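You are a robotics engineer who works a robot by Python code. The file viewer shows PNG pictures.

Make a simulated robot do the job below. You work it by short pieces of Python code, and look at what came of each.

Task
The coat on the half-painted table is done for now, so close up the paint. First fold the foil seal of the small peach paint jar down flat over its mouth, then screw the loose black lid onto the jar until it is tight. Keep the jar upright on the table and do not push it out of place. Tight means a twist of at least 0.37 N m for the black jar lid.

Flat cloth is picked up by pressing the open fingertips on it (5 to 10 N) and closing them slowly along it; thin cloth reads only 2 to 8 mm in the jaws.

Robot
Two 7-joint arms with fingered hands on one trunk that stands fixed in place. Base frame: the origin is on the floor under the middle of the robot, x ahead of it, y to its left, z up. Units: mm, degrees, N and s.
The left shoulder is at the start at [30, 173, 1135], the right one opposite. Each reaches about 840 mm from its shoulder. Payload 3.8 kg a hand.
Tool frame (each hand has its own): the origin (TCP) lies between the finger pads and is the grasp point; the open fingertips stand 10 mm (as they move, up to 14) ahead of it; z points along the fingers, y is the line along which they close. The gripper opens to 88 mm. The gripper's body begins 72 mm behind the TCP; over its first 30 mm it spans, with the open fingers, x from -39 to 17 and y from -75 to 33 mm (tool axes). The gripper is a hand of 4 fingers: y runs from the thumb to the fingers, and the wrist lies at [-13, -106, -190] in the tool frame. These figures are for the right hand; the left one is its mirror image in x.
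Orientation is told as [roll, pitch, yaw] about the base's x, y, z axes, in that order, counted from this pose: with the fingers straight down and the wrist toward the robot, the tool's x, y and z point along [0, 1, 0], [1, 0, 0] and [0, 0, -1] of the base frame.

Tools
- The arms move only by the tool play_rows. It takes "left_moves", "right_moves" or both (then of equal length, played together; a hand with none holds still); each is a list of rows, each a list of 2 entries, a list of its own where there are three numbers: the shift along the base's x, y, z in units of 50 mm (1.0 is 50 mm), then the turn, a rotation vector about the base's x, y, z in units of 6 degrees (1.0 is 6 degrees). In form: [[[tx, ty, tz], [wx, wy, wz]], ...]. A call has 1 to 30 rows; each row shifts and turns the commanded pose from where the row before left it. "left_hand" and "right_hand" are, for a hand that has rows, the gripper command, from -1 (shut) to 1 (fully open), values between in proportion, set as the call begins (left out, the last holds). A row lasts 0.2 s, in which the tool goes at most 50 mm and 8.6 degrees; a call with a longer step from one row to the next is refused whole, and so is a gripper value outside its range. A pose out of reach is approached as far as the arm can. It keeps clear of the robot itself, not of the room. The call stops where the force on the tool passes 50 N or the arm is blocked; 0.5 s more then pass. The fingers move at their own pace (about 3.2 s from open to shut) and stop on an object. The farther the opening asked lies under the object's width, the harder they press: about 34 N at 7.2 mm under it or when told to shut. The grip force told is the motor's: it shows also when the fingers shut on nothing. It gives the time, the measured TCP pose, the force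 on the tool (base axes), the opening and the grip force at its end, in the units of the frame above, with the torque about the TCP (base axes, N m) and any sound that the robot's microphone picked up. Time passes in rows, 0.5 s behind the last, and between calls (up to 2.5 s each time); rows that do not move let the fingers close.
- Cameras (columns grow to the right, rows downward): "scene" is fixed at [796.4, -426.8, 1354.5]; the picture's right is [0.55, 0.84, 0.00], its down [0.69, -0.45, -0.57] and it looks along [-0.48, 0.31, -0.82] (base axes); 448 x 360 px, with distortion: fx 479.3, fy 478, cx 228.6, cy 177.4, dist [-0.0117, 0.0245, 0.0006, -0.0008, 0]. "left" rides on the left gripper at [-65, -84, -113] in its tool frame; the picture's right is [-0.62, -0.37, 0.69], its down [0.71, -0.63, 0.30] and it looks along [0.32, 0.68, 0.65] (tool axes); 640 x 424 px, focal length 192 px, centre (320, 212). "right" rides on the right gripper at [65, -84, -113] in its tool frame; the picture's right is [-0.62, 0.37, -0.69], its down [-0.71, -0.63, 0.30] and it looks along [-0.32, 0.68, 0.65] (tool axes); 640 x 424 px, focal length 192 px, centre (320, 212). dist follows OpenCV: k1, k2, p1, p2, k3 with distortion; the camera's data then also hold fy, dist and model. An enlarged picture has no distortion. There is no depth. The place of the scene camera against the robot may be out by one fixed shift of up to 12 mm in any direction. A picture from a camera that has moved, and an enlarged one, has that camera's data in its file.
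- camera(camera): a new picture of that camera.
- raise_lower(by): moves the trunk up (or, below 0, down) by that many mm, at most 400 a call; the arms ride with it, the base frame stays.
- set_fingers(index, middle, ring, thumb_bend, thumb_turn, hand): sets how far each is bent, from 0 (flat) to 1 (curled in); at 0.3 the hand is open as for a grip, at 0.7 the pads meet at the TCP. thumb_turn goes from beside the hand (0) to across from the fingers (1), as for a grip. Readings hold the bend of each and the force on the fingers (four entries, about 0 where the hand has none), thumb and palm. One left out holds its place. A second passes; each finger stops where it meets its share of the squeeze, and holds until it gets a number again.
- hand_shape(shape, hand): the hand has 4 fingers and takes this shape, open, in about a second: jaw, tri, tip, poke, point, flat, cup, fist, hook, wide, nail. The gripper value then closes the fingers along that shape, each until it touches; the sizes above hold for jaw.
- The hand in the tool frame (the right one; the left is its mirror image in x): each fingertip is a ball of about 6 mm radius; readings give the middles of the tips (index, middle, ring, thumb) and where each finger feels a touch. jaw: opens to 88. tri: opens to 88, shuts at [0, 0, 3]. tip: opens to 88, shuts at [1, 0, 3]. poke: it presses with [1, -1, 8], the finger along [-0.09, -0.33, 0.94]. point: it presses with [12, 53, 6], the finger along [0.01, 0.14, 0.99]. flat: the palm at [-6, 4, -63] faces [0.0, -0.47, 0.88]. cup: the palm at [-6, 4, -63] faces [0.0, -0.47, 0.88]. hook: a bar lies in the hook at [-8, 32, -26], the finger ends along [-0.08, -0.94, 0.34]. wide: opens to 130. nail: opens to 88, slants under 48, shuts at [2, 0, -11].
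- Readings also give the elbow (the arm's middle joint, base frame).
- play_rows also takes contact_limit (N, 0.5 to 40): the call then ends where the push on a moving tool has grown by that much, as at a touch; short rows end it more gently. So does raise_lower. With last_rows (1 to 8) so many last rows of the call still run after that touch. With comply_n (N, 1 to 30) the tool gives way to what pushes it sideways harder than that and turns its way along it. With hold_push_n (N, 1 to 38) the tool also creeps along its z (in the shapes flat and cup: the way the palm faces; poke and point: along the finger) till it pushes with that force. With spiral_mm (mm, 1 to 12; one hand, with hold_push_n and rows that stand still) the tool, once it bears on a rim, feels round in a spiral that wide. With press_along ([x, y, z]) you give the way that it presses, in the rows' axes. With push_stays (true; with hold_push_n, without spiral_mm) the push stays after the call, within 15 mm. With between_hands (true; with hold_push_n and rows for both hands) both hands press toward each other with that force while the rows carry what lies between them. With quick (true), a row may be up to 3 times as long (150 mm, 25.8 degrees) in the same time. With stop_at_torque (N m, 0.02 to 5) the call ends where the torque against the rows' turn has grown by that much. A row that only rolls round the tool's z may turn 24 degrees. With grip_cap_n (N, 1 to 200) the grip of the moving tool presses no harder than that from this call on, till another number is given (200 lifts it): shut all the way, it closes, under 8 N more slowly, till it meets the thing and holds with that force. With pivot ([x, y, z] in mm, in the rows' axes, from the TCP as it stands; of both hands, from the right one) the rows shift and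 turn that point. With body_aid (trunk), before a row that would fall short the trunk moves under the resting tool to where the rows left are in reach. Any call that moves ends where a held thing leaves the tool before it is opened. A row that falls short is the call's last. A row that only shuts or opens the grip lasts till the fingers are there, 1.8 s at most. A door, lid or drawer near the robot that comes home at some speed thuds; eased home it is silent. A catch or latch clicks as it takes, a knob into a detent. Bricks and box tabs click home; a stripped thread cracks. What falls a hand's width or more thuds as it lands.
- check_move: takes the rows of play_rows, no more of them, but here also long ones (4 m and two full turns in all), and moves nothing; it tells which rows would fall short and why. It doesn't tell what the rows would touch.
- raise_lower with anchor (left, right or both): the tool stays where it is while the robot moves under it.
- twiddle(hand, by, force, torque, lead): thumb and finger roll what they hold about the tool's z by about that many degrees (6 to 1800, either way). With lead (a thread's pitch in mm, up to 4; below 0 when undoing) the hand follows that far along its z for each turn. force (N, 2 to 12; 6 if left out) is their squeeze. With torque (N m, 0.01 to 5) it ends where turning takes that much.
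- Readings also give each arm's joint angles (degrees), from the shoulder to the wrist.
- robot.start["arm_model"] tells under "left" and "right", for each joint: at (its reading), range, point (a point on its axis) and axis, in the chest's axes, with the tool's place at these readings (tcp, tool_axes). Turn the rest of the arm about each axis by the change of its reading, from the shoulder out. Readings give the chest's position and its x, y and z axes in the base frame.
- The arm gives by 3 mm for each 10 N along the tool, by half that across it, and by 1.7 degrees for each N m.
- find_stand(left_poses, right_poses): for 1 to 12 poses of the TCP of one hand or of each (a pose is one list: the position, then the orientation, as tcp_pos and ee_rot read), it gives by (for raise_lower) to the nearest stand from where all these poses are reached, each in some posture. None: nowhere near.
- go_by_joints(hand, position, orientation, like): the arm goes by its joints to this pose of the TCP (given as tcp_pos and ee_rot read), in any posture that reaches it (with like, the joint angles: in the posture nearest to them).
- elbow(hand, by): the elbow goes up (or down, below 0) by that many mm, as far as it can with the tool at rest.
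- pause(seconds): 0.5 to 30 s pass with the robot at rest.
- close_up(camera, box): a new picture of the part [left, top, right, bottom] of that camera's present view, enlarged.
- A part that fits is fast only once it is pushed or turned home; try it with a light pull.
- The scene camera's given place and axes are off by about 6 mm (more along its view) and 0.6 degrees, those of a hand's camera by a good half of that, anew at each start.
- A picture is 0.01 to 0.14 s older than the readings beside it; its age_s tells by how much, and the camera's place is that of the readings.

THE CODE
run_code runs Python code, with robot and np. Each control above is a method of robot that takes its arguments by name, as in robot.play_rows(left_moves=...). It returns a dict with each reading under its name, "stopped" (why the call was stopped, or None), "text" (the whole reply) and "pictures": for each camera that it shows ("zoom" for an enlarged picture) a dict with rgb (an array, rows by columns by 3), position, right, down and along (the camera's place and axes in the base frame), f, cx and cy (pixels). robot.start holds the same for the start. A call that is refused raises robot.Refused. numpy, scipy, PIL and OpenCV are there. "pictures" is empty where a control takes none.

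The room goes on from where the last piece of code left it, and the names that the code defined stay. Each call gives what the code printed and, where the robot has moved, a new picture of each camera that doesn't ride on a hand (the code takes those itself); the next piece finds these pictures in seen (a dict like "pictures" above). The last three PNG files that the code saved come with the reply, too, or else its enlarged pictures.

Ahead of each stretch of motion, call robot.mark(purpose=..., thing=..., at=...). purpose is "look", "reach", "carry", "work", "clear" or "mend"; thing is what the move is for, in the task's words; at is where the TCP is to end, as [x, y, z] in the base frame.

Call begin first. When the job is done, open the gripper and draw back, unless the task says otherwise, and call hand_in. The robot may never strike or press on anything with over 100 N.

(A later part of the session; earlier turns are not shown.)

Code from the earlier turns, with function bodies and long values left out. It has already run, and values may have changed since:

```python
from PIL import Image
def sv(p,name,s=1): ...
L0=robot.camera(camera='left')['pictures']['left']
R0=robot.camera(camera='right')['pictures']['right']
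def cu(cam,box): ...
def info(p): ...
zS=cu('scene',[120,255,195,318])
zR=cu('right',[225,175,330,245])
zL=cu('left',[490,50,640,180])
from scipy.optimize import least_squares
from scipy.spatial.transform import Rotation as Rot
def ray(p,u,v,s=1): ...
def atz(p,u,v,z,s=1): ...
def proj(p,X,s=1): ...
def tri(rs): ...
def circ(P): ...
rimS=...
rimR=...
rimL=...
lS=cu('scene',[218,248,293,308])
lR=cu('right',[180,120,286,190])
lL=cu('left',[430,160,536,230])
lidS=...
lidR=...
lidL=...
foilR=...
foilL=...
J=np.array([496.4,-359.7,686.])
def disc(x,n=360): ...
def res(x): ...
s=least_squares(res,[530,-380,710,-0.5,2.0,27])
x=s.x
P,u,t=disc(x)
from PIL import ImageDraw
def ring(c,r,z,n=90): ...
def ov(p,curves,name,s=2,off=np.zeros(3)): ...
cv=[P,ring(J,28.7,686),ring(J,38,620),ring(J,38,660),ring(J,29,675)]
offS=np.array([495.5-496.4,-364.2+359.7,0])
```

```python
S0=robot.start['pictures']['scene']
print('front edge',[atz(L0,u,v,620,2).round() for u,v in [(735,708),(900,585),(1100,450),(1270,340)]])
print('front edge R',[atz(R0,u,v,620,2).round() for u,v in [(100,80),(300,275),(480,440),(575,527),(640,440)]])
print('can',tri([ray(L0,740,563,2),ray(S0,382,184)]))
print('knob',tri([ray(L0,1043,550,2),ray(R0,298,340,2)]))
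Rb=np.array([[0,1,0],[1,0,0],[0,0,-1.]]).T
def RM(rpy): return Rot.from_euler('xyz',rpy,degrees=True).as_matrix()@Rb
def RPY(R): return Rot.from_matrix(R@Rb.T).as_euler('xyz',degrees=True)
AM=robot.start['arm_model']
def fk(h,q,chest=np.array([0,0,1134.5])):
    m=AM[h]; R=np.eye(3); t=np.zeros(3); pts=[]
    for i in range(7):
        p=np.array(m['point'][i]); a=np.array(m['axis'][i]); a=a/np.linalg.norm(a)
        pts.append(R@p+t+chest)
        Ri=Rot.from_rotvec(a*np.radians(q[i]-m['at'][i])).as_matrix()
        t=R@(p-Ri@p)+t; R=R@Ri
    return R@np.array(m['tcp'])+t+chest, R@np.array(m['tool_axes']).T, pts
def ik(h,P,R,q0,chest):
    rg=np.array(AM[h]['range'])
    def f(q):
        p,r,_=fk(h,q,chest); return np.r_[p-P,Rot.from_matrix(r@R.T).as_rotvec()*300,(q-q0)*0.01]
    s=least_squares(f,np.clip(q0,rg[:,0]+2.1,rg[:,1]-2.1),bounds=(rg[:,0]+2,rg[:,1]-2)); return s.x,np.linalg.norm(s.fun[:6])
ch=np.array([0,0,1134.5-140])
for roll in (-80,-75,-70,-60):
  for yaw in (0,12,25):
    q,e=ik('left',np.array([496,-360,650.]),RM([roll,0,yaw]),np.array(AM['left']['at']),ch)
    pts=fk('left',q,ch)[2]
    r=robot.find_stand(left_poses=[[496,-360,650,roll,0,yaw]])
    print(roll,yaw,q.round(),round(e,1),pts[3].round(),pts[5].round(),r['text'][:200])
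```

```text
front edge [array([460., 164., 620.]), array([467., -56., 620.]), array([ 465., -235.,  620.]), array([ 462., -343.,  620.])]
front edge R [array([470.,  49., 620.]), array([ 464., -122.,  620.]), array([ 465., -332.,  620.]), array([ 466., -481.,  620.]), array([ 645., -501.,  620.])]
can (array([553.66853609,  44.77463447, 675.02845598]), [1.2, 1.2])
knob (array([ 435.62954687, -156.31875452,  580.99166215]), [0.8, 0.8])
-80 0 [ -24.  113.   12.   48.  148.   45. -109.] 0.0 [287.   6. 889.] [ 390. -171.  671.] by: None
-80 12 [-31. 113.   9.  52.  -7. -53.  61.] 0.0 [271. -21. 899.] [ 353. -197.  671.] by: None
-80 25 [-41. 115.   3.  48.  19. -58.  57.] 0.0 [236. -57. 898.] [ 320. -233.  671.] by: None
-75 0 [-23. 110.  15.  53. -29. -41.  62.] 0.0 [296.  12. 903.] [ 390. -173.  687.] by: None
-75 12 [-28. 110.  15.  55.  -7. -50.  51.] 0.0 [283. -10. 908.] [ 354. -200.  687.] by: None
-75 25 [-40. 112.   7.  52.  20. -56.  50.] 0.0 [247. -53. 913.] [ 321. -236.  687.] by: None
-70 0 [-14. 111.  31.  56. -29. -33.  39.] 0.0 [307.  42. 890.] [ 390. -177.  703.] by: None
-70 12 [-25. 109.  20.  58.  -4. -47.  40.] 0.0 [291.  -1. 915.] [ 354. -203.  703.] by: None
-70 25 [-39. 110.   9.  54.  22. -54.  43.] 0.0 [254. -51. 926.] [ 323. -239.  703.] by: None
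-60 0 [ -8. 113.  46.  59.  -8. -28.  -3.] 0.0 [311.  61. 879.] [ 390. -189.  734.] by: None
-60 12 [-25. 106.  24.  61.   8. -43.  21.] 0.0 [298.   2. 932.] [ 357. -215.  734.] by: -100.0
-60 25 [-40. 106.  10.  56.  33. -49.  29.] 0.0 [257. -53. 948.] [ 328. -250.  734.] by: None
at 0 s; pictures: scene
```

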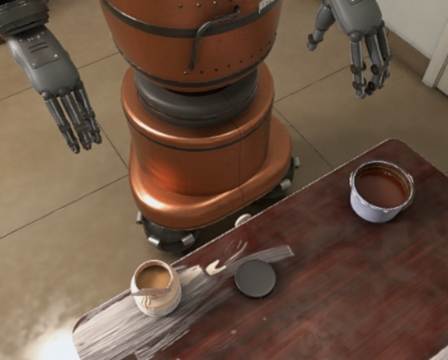

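```python
st=robot.start
def chk(h,P,rpy,st):
    p0=np.array(st[h+'_tcp_pos']); R0_=RM(st[h+'_ee_rot'])
    w=Rot.from_matrix(RM(rpy)@R0_.T).as_rotvec(degrees=True)
    return robot.check_move(**{h+'_moves':[[((np.array(P)-p0)/50).tolist(),(w/6).tolist()]]})
for rpy in ([-75,0,0],[-75,0,12],[-65,0,5],[-60,0,0]):
    print(rpy,chk('left',[496,-360,650],rpy,st)['text'])
for roll in (-70,-65,-60,-55,-50,-45):
    print(roll,[(yaw,robot.find_stand(left_poses=[[496,-360,650,roll,0,yaw]])['by']) for yaw in (-20,-10,0,6,12,20)])
print('right lid',[(yaw,robot.find_stand(right_poses=[[561,-217,630,0,0,yaw]])['by']) for yaw in range(-150,181,30)])
print('right jar',[(yaw,robot.find_stand(right_poses=[[496,-360,685,0,0,yaw]])['by']) for yaw in range(-150,181,30)])
print('left jar',[(yaw,robot.find_stand(left_poses=[[496,-360,685,0,0,yaw]])['by']) for yaw in range(-150,61,30)])
```

```text
[-75, 0, 0] left hand would fall short: row 1 (row 1: joint 2 at its end (1 is at the shoulder); short by 64.0 mm and 11.0 degrees; the last pose is in reach with the trunk moved by -100.0 mm; with body_aid the robot looks for a place from which the rows are in reach)
left fingertips at the last pose, as now bent (base frame): [[543.0, -362.0, 655.0], [544.0, -359.0, 641.0], [544.0, -353.0, 628.0], [444.0, -360.0, 650.0]]
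[-75, 0, 12] left hand would fall short: row 1 (row 1: joint 2 at its end (1 is at the shoulder); short by 64.0 mm and 11.0 degrees; the last pose is in reach with the trunk moved by -100.0 mm; with body_aid the robot looks for a place from which the rows are in reach)
left fingertips at the last pose, as now bent (base frame): [[543.0, -352.0, 655.0], [543.0, -349.0, 641.0], [542.0, -343.0, 628.0], [446.0, -370.0, 650.0]]
[-65, 0, 5] left hand would fall short: row 1 (row 1: joint 2 at its end (1 is at the shoulder); short by 52.0 mm and 8.0 degrees; the last pose is in reach with the trunk moved by -100.0 mm; with body_aid the robot looks for a place from which the rows are in reach)
left fingertips at the last pose, as now bent (base frame): [[544.0, -358.0, 654.0], [544.0, -353.0, 641.0], [543.0, -345.0, 629.0], [445.0, -364.0, 650.0]]
[-60, 0, 0] left hand would fall short: row 1 (row 1: joint 2 at its end (1 is at the shoulder); short by 46.0 mm and 6.0 degrees; the last pose is in reach with the trunk moved by -100.0 mm; with body_aid the robot looks for a place from which the rows are in reach)
left fingertips at the last pose, as now bent (base frame): [[543.0, -363.0, 654.0], [544.0, -357.0, 641.0], [544.0, -347.0, 630.0], [444.0, -360.0, 650.0]]
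-70 [(-20, None), (-10, None), (0, None), (6, None), (12, None), (20, None)]
-65 [(-20, None), (-10, None), (0, None), (6, None), (12, None), (20, None)]
-60 [(-20, None), (-10, None), (0, None), (6, -100.0), (12, -100.0), (20, None)]
-55 [(-20, None), (-10, None), (0, -100.0), (6, -100.0), (12, -100.0), (20, None)]
-50 [(-20, None), (-10, None), (0, -100.0), (6, -100.0), (12, -100.0), (20, None)]
-45 [(-20, None), (-10, None), (0, -100.0), (6, -100.0), (12, -100.0), (20, None)]
right lid [(-150, None), (-120, None), (-90, -100.0), (-60, -100.0), (-30, -100.0), (0, -100.0), (30, -100.0), (60, -100.0), (90, None), (120, None), (150, None), (180, None)]
right jar [(-150, -100.0), (-120, -100.0), (-90, -100.0), (-60, 0.0), (-30, 0.0), (0, 0.0), (30, -100.0), (60, -100.0), (90, -100.0), (120, None), (150, None), (180, None)]
left jar [(-150, None), (-120, None), (-90, None), (-60, None), (-30, None), (0, None), (30, None), (60, None)]
at 0 s; pictures: scene
```

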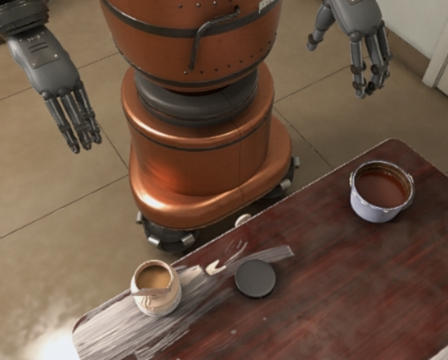

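```python
h1=cu('scene',[0,0,200,165]); h2=cu('scene',[260,0,410,120])
ov(h1,[[R0['position']],[st['right_tcp_pos']]],'a.png',2.5,offS); ov(h2,[[L0['position']],[st['left_tcp_pos']]],'b.png',2.5,offS)
```

```text
at 0 s; pictures: a.png, b.png
```

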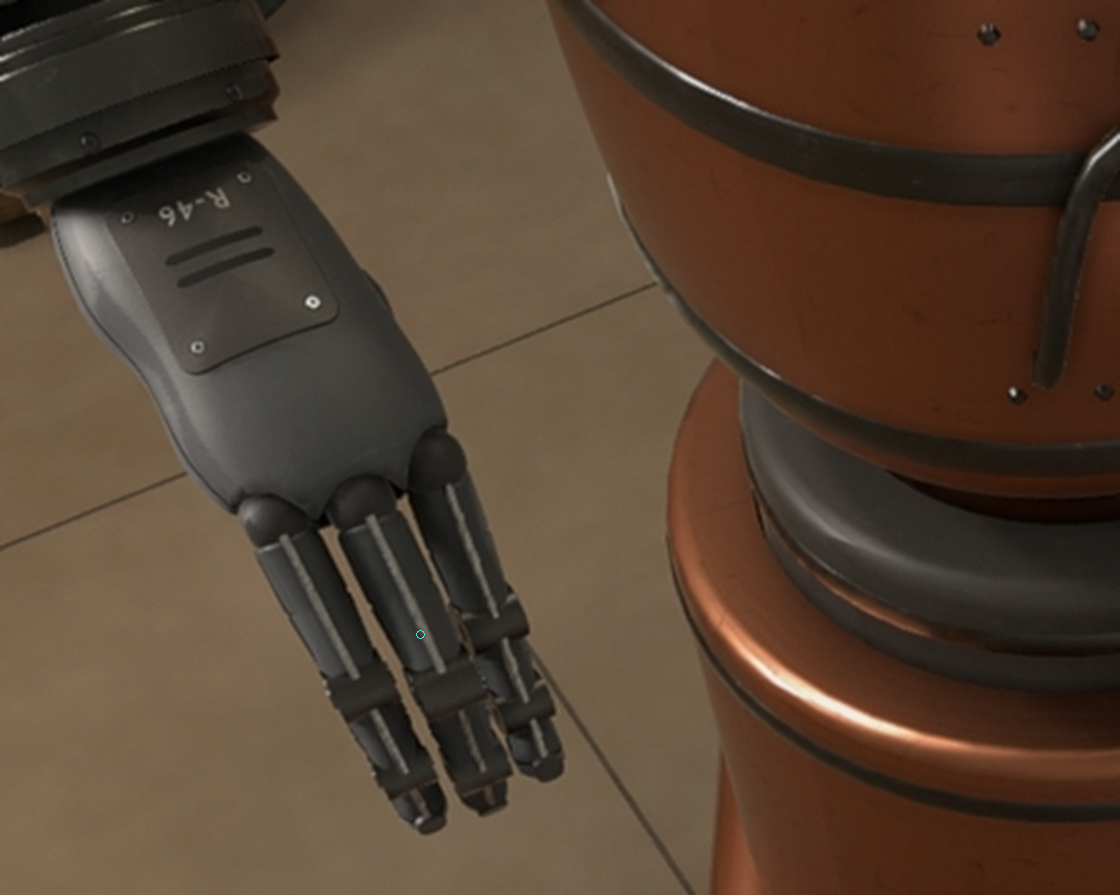

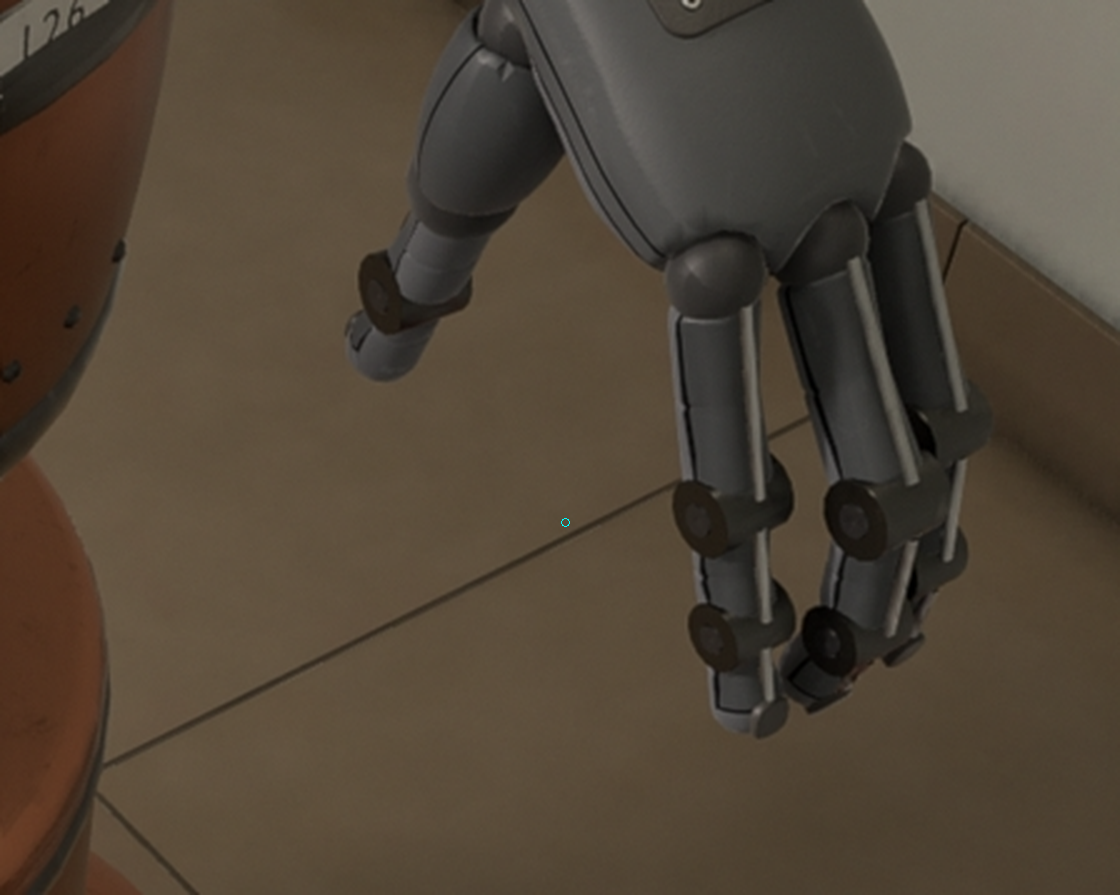

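```python
from scipy.interpolate import CubicSpline, PchipInterpolator
def show(r,hs=('left','right')):
    global st
    if 'right_tcp_pos' in r: st=r
    print('t',r.get('time'),'stopped',r.get('stopped'))
    for h in hs:
        print(' ',h,{k[len(h)+1:]:(np.array(v).tolist() if not isinstance(v,str) else v) for k,v in r.items() if k.startswith(h+'_')})
    print(' ',{k:v for k,v in r.items() if not k.startswith(('left_','right_')) and k not in('text','pictures','time','stopped','chest axes')})
def pose(h): return np.array(st[h+'_tcp_pos'],float),RM(st[h+'_ee_rot'])
def torows(Ps,Rs):
    return [[((Ps[i+1]-Ps[i])/50).tolist(),(Rot.from_matrix(Rs[i+1]@Rs[i].T).as_rotvec(degrees=True)/6).tolist()] for i in range(len(Ps)-1)]
def ease(n,a=0.25):
    tt=(np.arange(n)+0.5)/n; v=np.minimum(1,np.minimum(tt,1-tt)/a+0.1); return np.r_[0,np.cumsum(v)/v.sum()]
def path(h,wps,n,start=None,knots=None):
    p0,r0=start if start is not None else pose(h)
    P=np.array([p0]+[w[0] for w in wps],float); E=np.array([RPY(r0)]+[w[1] for w in wps],float)
    if knots is None:
        d=np.maximum(np.linalg.norm(np.diff(P,axis=0),axis=1)/45,np.linalg.norm(np.diff(E,axis=0),axis=1)/8); knots=np.r_[0,np.cumsum(d)/d.sum()]
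    s=ease(n); Ps=PchipInterpolator(knots,P)(s); Es=PchipInterpolator(knots,E)(s)
    rows=torows(Ps,[RM(e) for e in Es])
    print('max step',max(np.linalg.norm(r[0]) for r in rows)*50,max(np.linalg.norm(r[1]) for r in rows)*6)
    return rows
az=np.radians(-27); rad=np.array([np.cos(az),np.sin(az),0]); ez=np.array([0,0,1.])
H=np.array([521,-372.1,686.]); Ft=np.array([-9,50,2.4]); Rf=RM([0,0,-27])
P0=H+32*rad+36*ez-Rf@Ft; print(P0)
rows=path('right',[(P0+140*ez,[0,0,-27])],7)
print(robot.check_move(right_moves=rows)['text'])
robot.mark(purpose='reach',thing='foil seal of the peach paint jar',at=P0.tolist())
r=robot.play_rows(right_moves=rows); show(r)
R1=robot.camera(camera='right')['pictures']['right']
ov(R1,cv,'a.png',2)
def cu_at(cam,X,w,full=None):
    p=full if full is not None else robot.camera(camera=cam)['pictures'][cam]
    Hh,W=p['rgb'].shape[:2]; u,v=proj(p,X)[0]; hh=w*Hh/W
    l=np.clip(u-w/2,0,W-w); t=np.clip(v-hh/2,0,Hh-hh)
    return cu(cam,[int(l),int(t),int(l+w),int(t+hh)])
zR1=cu_at('right',J,150,R1); ov(zR1,cv,'b.png')
```

```text
[ 509.04779706 -355.90911229  724.4       ]
max step 29.777961838249045 4.766364089538596
every row is in reach
right fingertips at the last pose, as now bent (base frame): [[555.0, -373.0, 864.0], [550.0, -386.0, 863.0], [543.0, -399.0, 866.0], [465.0, -333.0, 865.0]]
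t 1.9 stopped None
  left {'tcp_pos': [492.5, -63.2, 943.0], 'ee_rot': [0.0, 0.0, 0.1], 'ft_force': [0.6, 0.3, -0.6], 'wrist_torque': [-0.02, 0.0, 0.01], 'grip_width': 87.9, 'grasp_force': 0.1, 'shape': 'jaw', 'bend': [0.3, 0.3, 0.3, 0.3, 0.97], 'finger forces': [0.0, 0.0, 0.1, 0.1, 0.0, 0.0], 'fingertips': [[-5.1, 48.4, 2.0], [9.6, 50.7, 2.1], [23.3, 49.6, 0.3], [0.1, -50.4, 1.1]], 'joint angles': [-37.6, 49.6, -8.9, 108.8, 85.2, -27.3, -64.2], 'elbow': [244.5, 87.3, 1361.4]}
  right {'tcp_pos': [510.1, -355.6, 863.6], 'ee_rot': [0.1, 0.3, -27.2], 'ft_force': [0.7, 0.4, 0.1], 'wrist_torque': [0.05, 0.02, 0.0], 'grip_width': 87.6, 'grasp_force': 0.0, 'shape': 'jaw', 'bend': [0.3, 0.3, 0.3, 0.3, 0.97], 'finger forces': [0.0, 0.1, 0.0, 0.0, 0.1, 0.0], 'fingertips': [[4.3, 49.7, 1.8], [-9.0, 50.4, 2.4], [-23.1, 49.9, 0.0], [0.5, -49.6, 0.8]], 'joint angles': [1.2, 45.3, -28.4, 109.8, 10.8, -15.6, -4.6], 'elbow': [281.2, -261.6, 1319.3]}
  {"right joints allow a turn about the tool's z of": [30.0, -190.0], 'trunk travel left (down, up)': [-142.0, 448.0], 'chest position': [0.3, 0.0, 1134.5]}
at 2 s; pictures: scene, a.png, b.png
```

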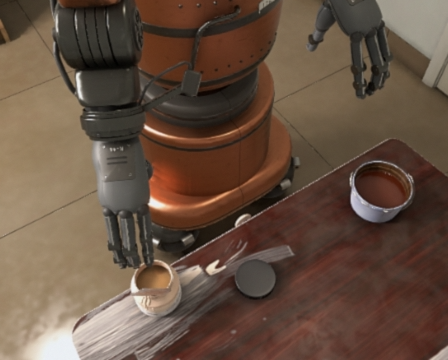

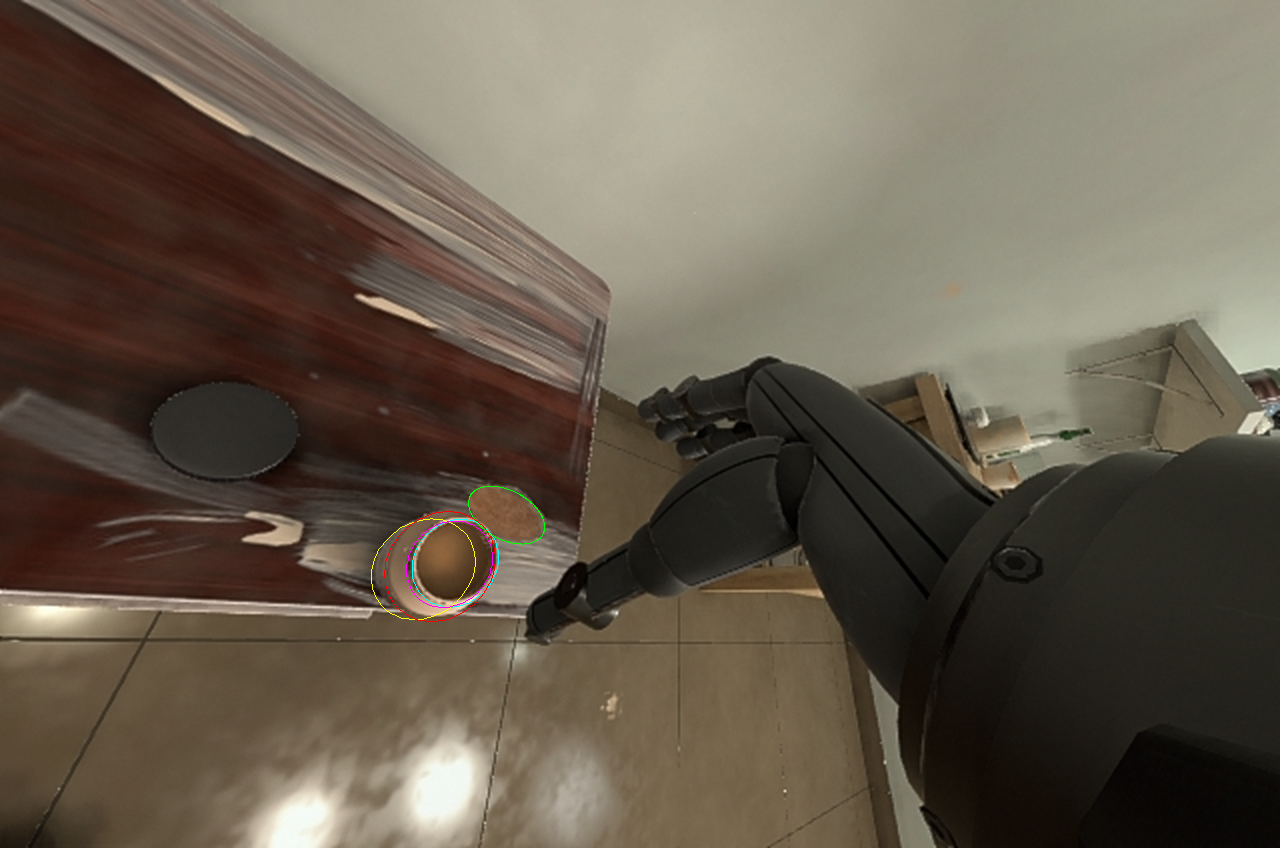

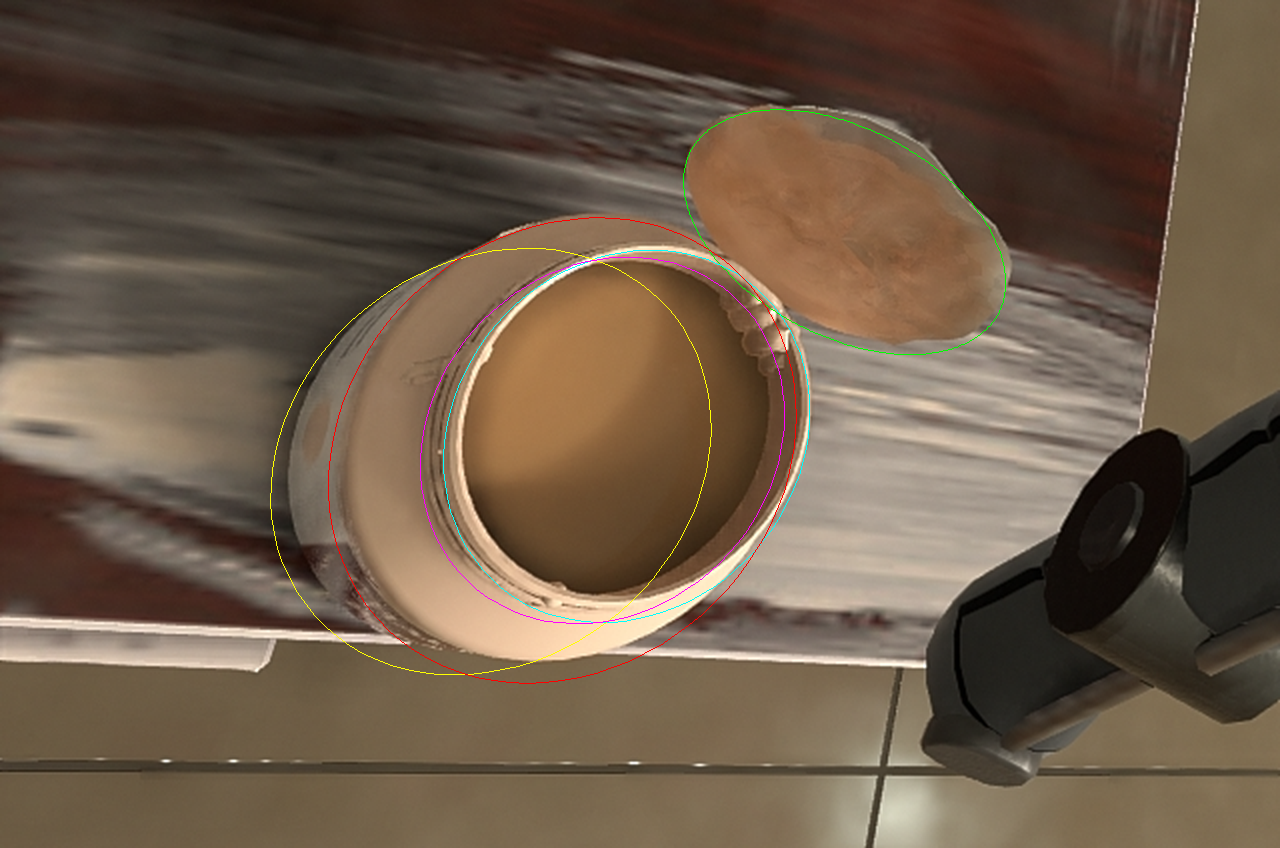

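```python
LID=np.array([561,-217,632.])
lR1=cu_at('right',LID,130,R1)
r=robot.raise_lower(by=-140); show(r)
R2=robot.camera(camera='right')['pictures']['right']
zR2=cu_at('right',J+[5,0,15],220,R2); ov(zR2,cv,'b.png')
sv(lR1,'a.png',2)
s2=cu('scene',[90,200,230,320]); sv(s2,'c.png',2)
```

```text
t 4.1 stopped None
  left {'tcp_pos': [489.9, -63.6, 804.1], 'ee_rot': [0.0, 0.0, 0.1], 'ft_force': [0.1, 0.5, 1.0], 'wrist_torque': [0.0, -0.03, 0.01], 'grip_width': 87.9, 'grasp_force': 0.0, 'shape': 'jaw', 'bend': [0.3, 0.3, 0.3, 0.3, 0.97], 'finger forces': [0.1, 0.1, 0.1, 0.0, 0.1, 0.0], 'fingertips': [[-5.1, 48.4, 2.0], [9.6, 50.7, 2.1], [23.3, 49.6, 0.3], [0.1, -50.4, 1.1]], 'joint angles': [-37.7, 49.4, -8.9, 108.9, 85.4, -27.3, -64.4], 'elbow': [246.6, 88.4, 1223.8]}
  right {'tcp_pos': [510.0, -354.9, 724.5], 'ee_rot': [0.1, 0.2, -27.1], 'ft_force': [-0.1, 0.2, -0.5], 'wrist_torque': [-0.01, 0.01, -0.02], 'grip_width': 87.6, 'grasp_force': 0.0, 'shape': 'jaw', 'bend': [0.3, 0.3, 0.3, 0.3, 0.97], 'finger forces': [0.1, 0.0, 0.0, 0.0, 0.1, 0.0], 'fingertips': [[4.3, 49.7, 1.8], [-9.0, 50.4, 2.4], [-23.1, 49.9, 0.0], [0.5, -49.6, 0.8]], 'joint angles': [1.0, 45.2, -28.6, 110.1, 10.6, -15.8, -4.4], 'elbow': [279.2, -265.2, 1183.0]}
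  {'trunk travel left (down, up)': [-2.0, 588.0], 'chest position': [1.0, 0.4, 995.8]}
at 4 s; pictures: scene, b.png, a.png, c.png
```

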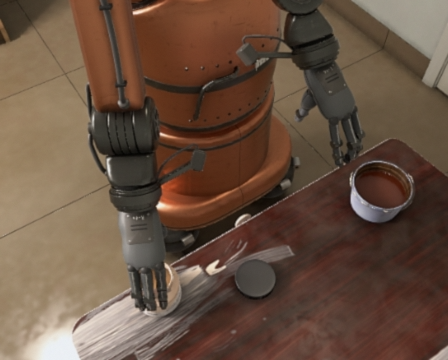

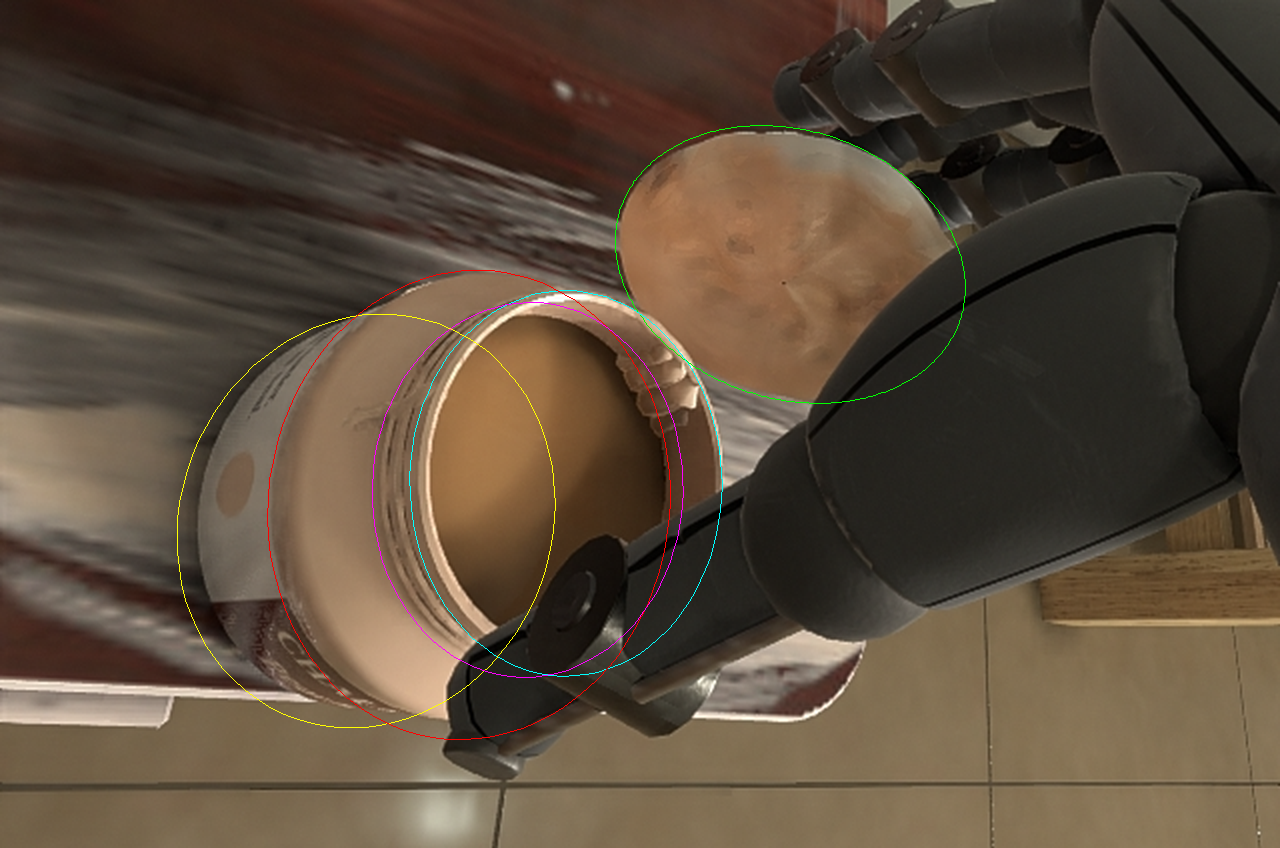

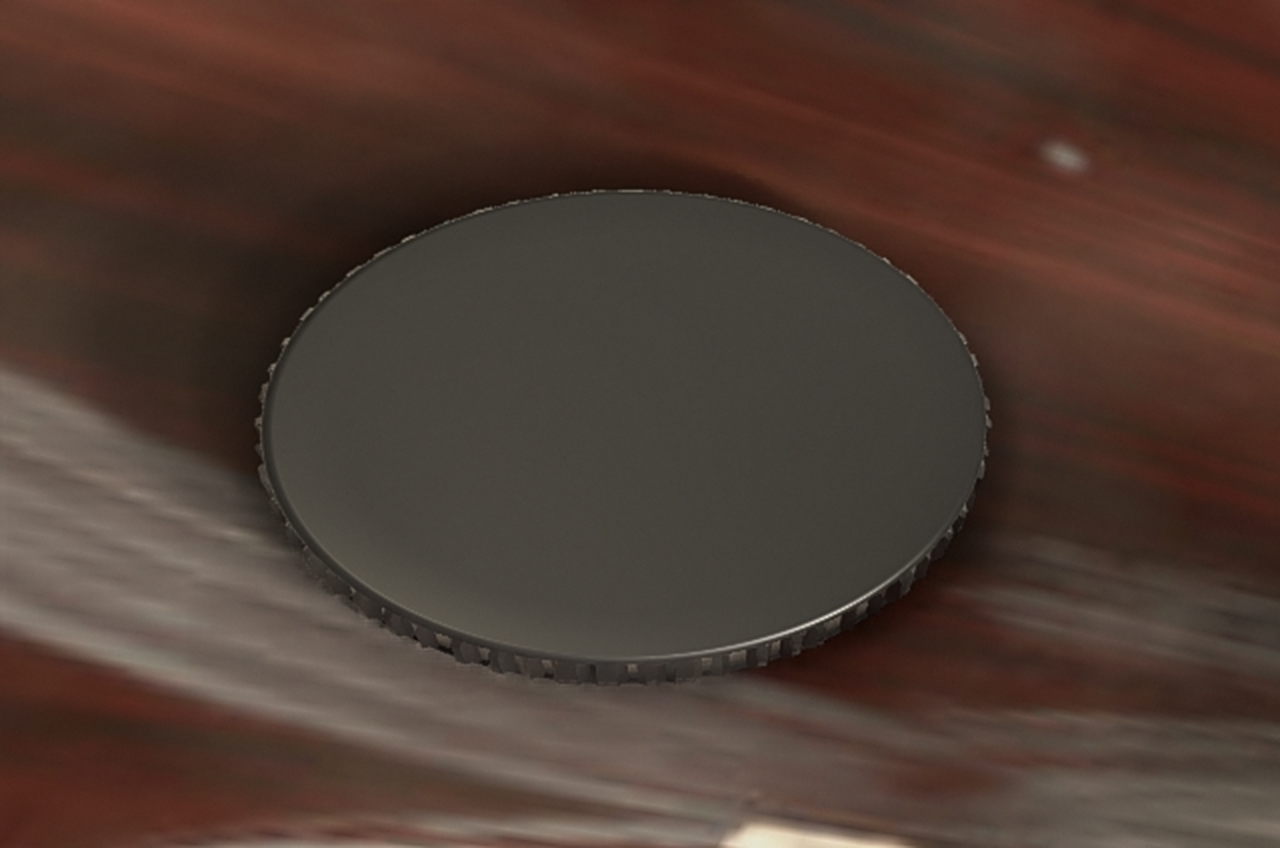

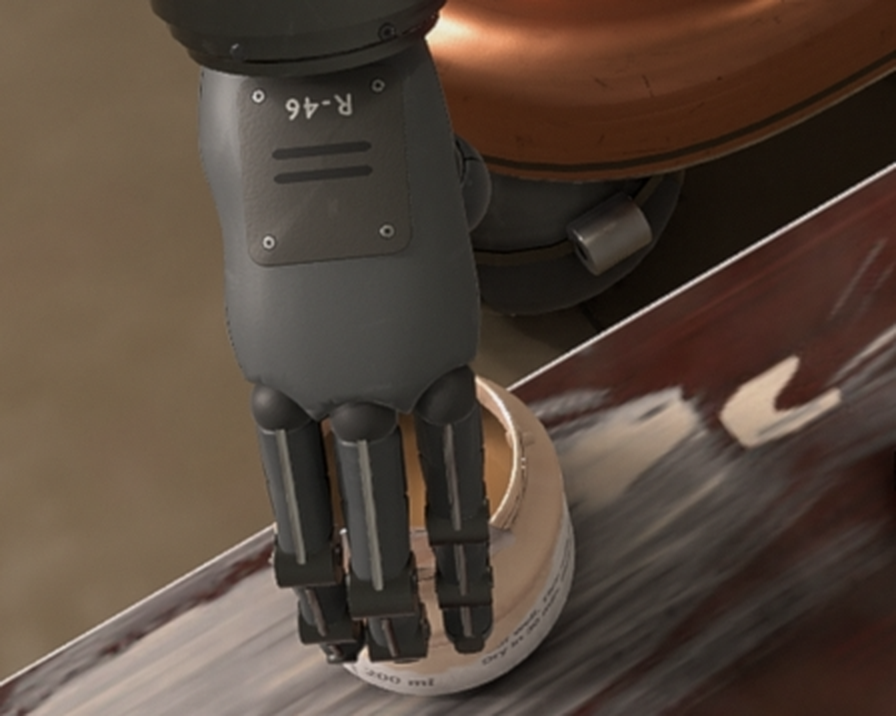

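```python
H=np.array([521.3,-372.5,685.5])
def Ptip(r_,z_): return H+r_*rad+z_*ez-Rf@Ft
def Parc(a,R_=39): return Ptip(-R_*np.cos(np.radians(a)),R_*np.sin(np.radians(a)))
p0,r0=pose('right')
Ps=[p0,Ptip(27,36.7),Ptip(19,37.8),Ptip(10,38.7),Parc(90),Parc(77),Parc(64),Parc(53),Parc(46)]
rows=torows(Ps,[r0]*len(Ps))
robot.mark(purpose='work',thing='foil seal of the peach paint jar',at=Parc(10).tolist())
r=robot.play_rows(right_moves=rows,contact_limit=4); show(r,['right'])
R3=robot.camera(camera='right')['pictures']['right']
zR3=cu_at('right',J+[0,0,0],220,R3); ov(zR3,cv[1:],'b.png')
L3=robot.camera(camera='left')['pictures']['left']; ov(L3,cv[1:],'a.png')
s2=cu('scene',[100,230,210,320]); ov(s2,cv[1:],'c.png',2,offS)
```

```text
t 7.0 stopped None
  right {'tcp_pos': [454.5, -329.9, 715.9], 'ee_rot': [0.1, 0.2, -27.1], 'ft_force': [-0.2, -0.7, 0.1], 'wrist_torque': [-0.02, 0.01, 0.01], 'grip_width': 87.6, 'grasp_force': 0.1, 'shape': 'jaw', 'bend': [0.3, 0.3, 0.3, 0.3, 0.97], 'finger forces': [0.0, 0.0, 0.0, 0.0, 0.0, 0.0], 'fingertips': [[4.3, 49.7, 1.8], [-9.0, 50.4, 2.4], [-23.1, 49.9, 0.0], [0.5, -49.6, 0.8]], 'joint angles': [0.2, 42.5, -27.8, 123.2, 9.8, -26.4, -3.6], 'elbow': [270.2, -265.4, 1191.1]}
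  {"right joints allow a turn about the tool's z of": [40.0, -40.0], 'trunk travel left (down, up)': [-2.0, 588.0], 'chest position': [1.0, 0.5, 995.7]}
at 7 s; pictures: scene, b.png, a.png, c.png
```

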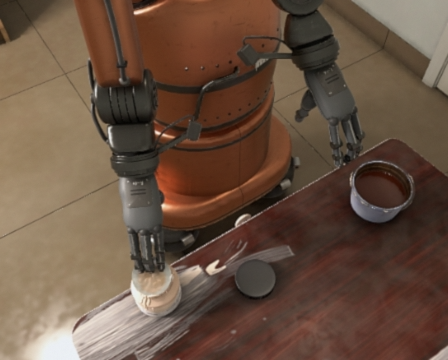

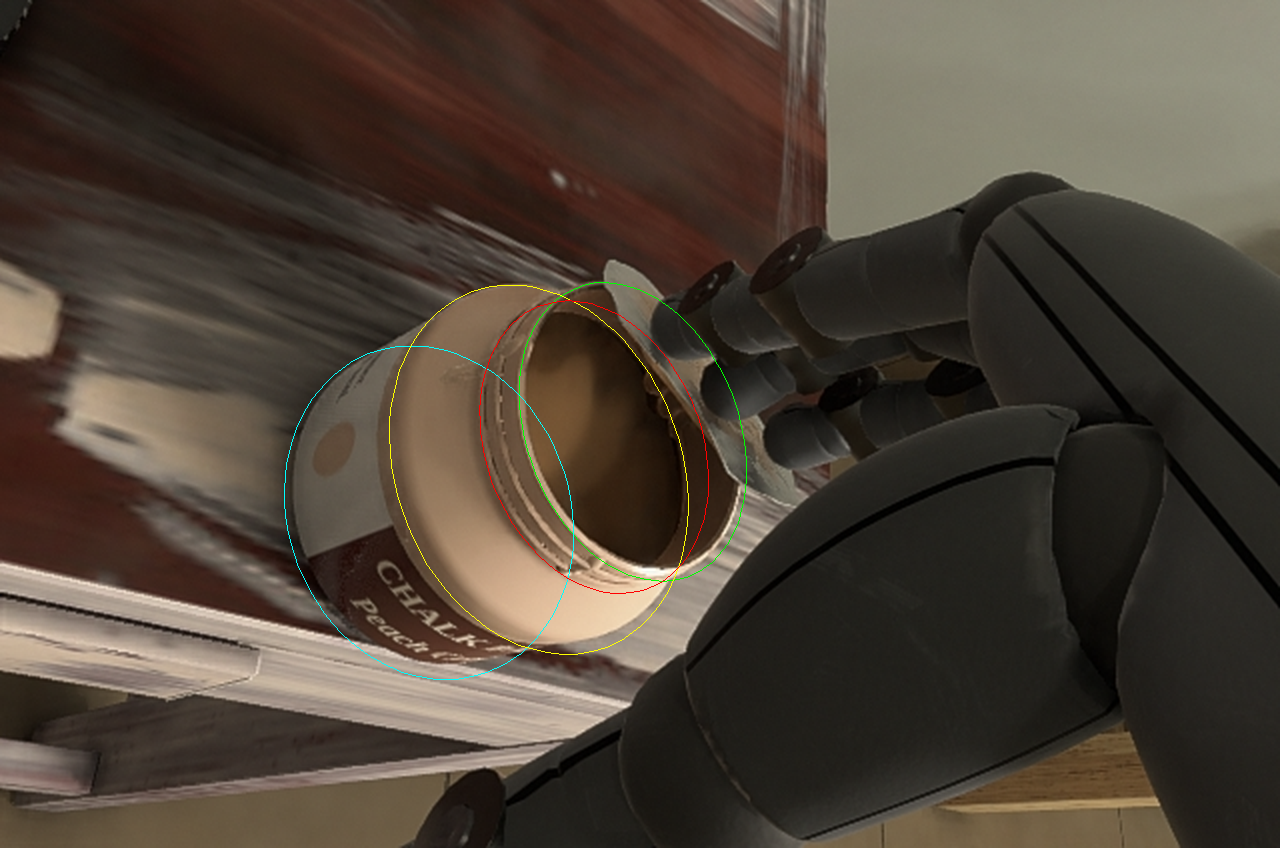

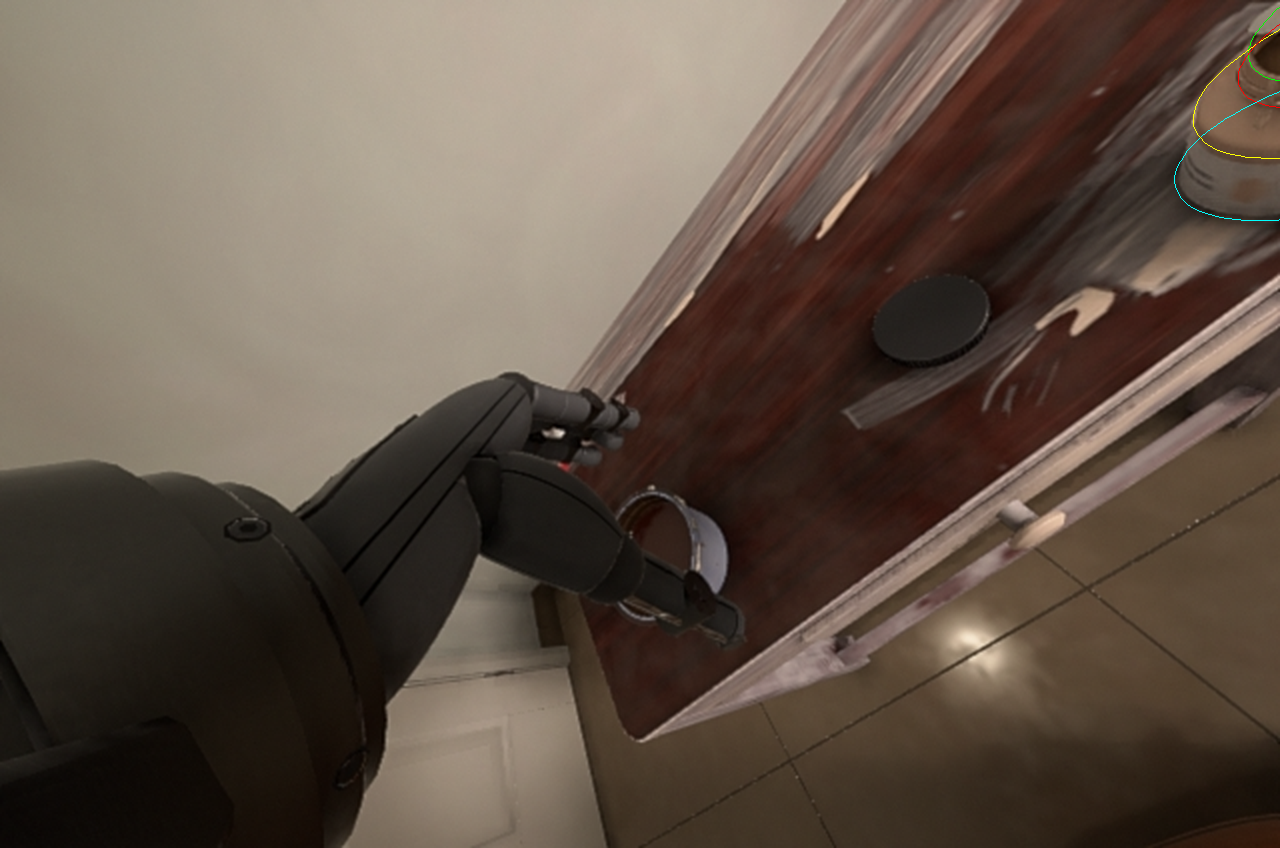

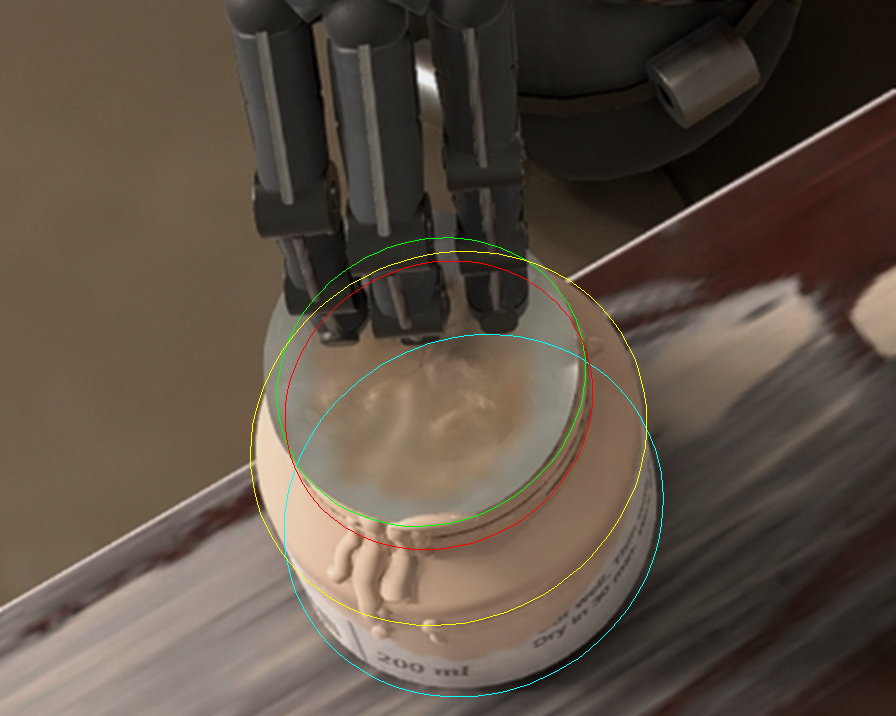

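```python
p0,r0=pose('right')
Ps=[p0,Parc(39),Parc(31),Ptip(-35.5,15.5),Ptip(-36.5,12),Ptip(-37,9.5),Ptip(-37,8),Ptip(-37,6.8),Ptip(-37,5.8),Ptip(-37,5),Ptip(-37,5),Ptip(-37,5)]
rows=torows(Ps,[r0]*len(Ps))
r=robot.play_rows(right_moves=rows,contact_limit=2.5); show(r,['right'])
R4=robot.camera(camera='right')['pictures']['right']
zR4=cu_at('right',J+[0,0,0],130,R4); sv(zR4,'b.png',2)
s2=cu('scene',[115,245,205,318]); sv(s2,'c.png',2)
```

```text
t 9.2 stopped stopped in row 8 (right hand): the force on the tool changed by as much as was asked; the commanded pose now lies on the row's line, as far along as the tool got
Traceback (most recent call last):
  File "code12", line 5, in <module>
    r=robot.play_rows(right_moves=rows,contact_limit=2.5); show(r,['right'])
                                                           ~~~~^^^^^^^^^^^^^
  File "code9", line 8, in show
    print(' ',h,{k[len(h)+1:]:(np.array(v).tolist() if not isinstance(v,str) else v) for k,v in r.items() if k.startswith(h+'_')})
                               ~~~~~~~~^^^
ValueError: setting an array element with a sequence. The requested array has an inhomogeneous shape after 1 dimensions. The detected shape was (4,) + inhomogeneous part.
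at 9 s; pictures: scene
```

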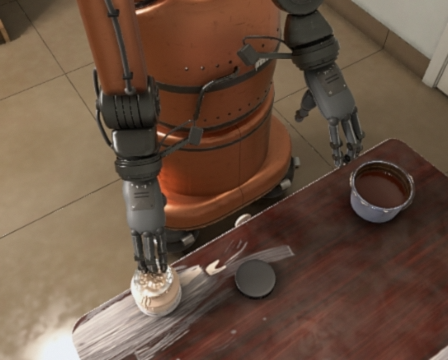

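```python
def show(r,hs=('left','right')):
    global st
    if 'right_tcp_pos' in r: st=r
    skip=tuple(h+'_' for h in ('left','right') if h not in hs)+('chest axes',)
    print('\n'.join(l for l in r['text'].splitlines() if not l.startswith(skip)))
show(r,['right'])
R4=robot.camera(camera='right')['pictures']['right']
zR4=cu_at('right',J+[0,0,0],130,R4); sv(zR4,'b.png',2)
s2=cu('scene',[115,245,205,318]); sv(s2,'c.png',2)
lR4=cu_at('right',LID,130,R4); sv(lR4,'a.png',2)
```

```text
time: 9.2
right_tcp_pos: [449.4, -325.1, 696.6]
right_ee_rot: [-0.1, 0.1, -27.1]
right_ft_force: [-0.2, 0.8, 2.4]
right_wrist_torque: [-0.09, -0.05, 0.01]
right_grip_width: 87.5
right_grasp_force: 0.1
right_shape: jaw
right_bend: [0.3, 0.3, 0.3, 0.3, 0.97]
right_finger forces: [0.0, 2.1, 0.0, 0.0, 0.1, 0.1]
right_fingertips: [[4.3, 49.7, 1.8], [-9.0, 50.4, 2.4], [-23.1, 49.9, 0.0], [0.5, -49.6, 0.8]]
right_touch: [-, [-6.8, 52.2, 8.5], -, -]
right_joint angles: [1.8, 45.5, -26.4, 123.5, 9.2, -30.0, -2.4]
right_elbow: [278.7, -265.6, 1180.1]
right joints allow a turn about the tool's z of: [40.0, -40.0]
trunk travel left (down, up): [-2.0, 588.0]
chest position: [0.8, 0.6, 995.7]
stopped in row 8 (right hand): the force on the tool changed by as much as was asked; the commanded pose now lies on the row's line, as far along as the tool got
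at 9 s; pictures: b.png, c.png, a.png
```

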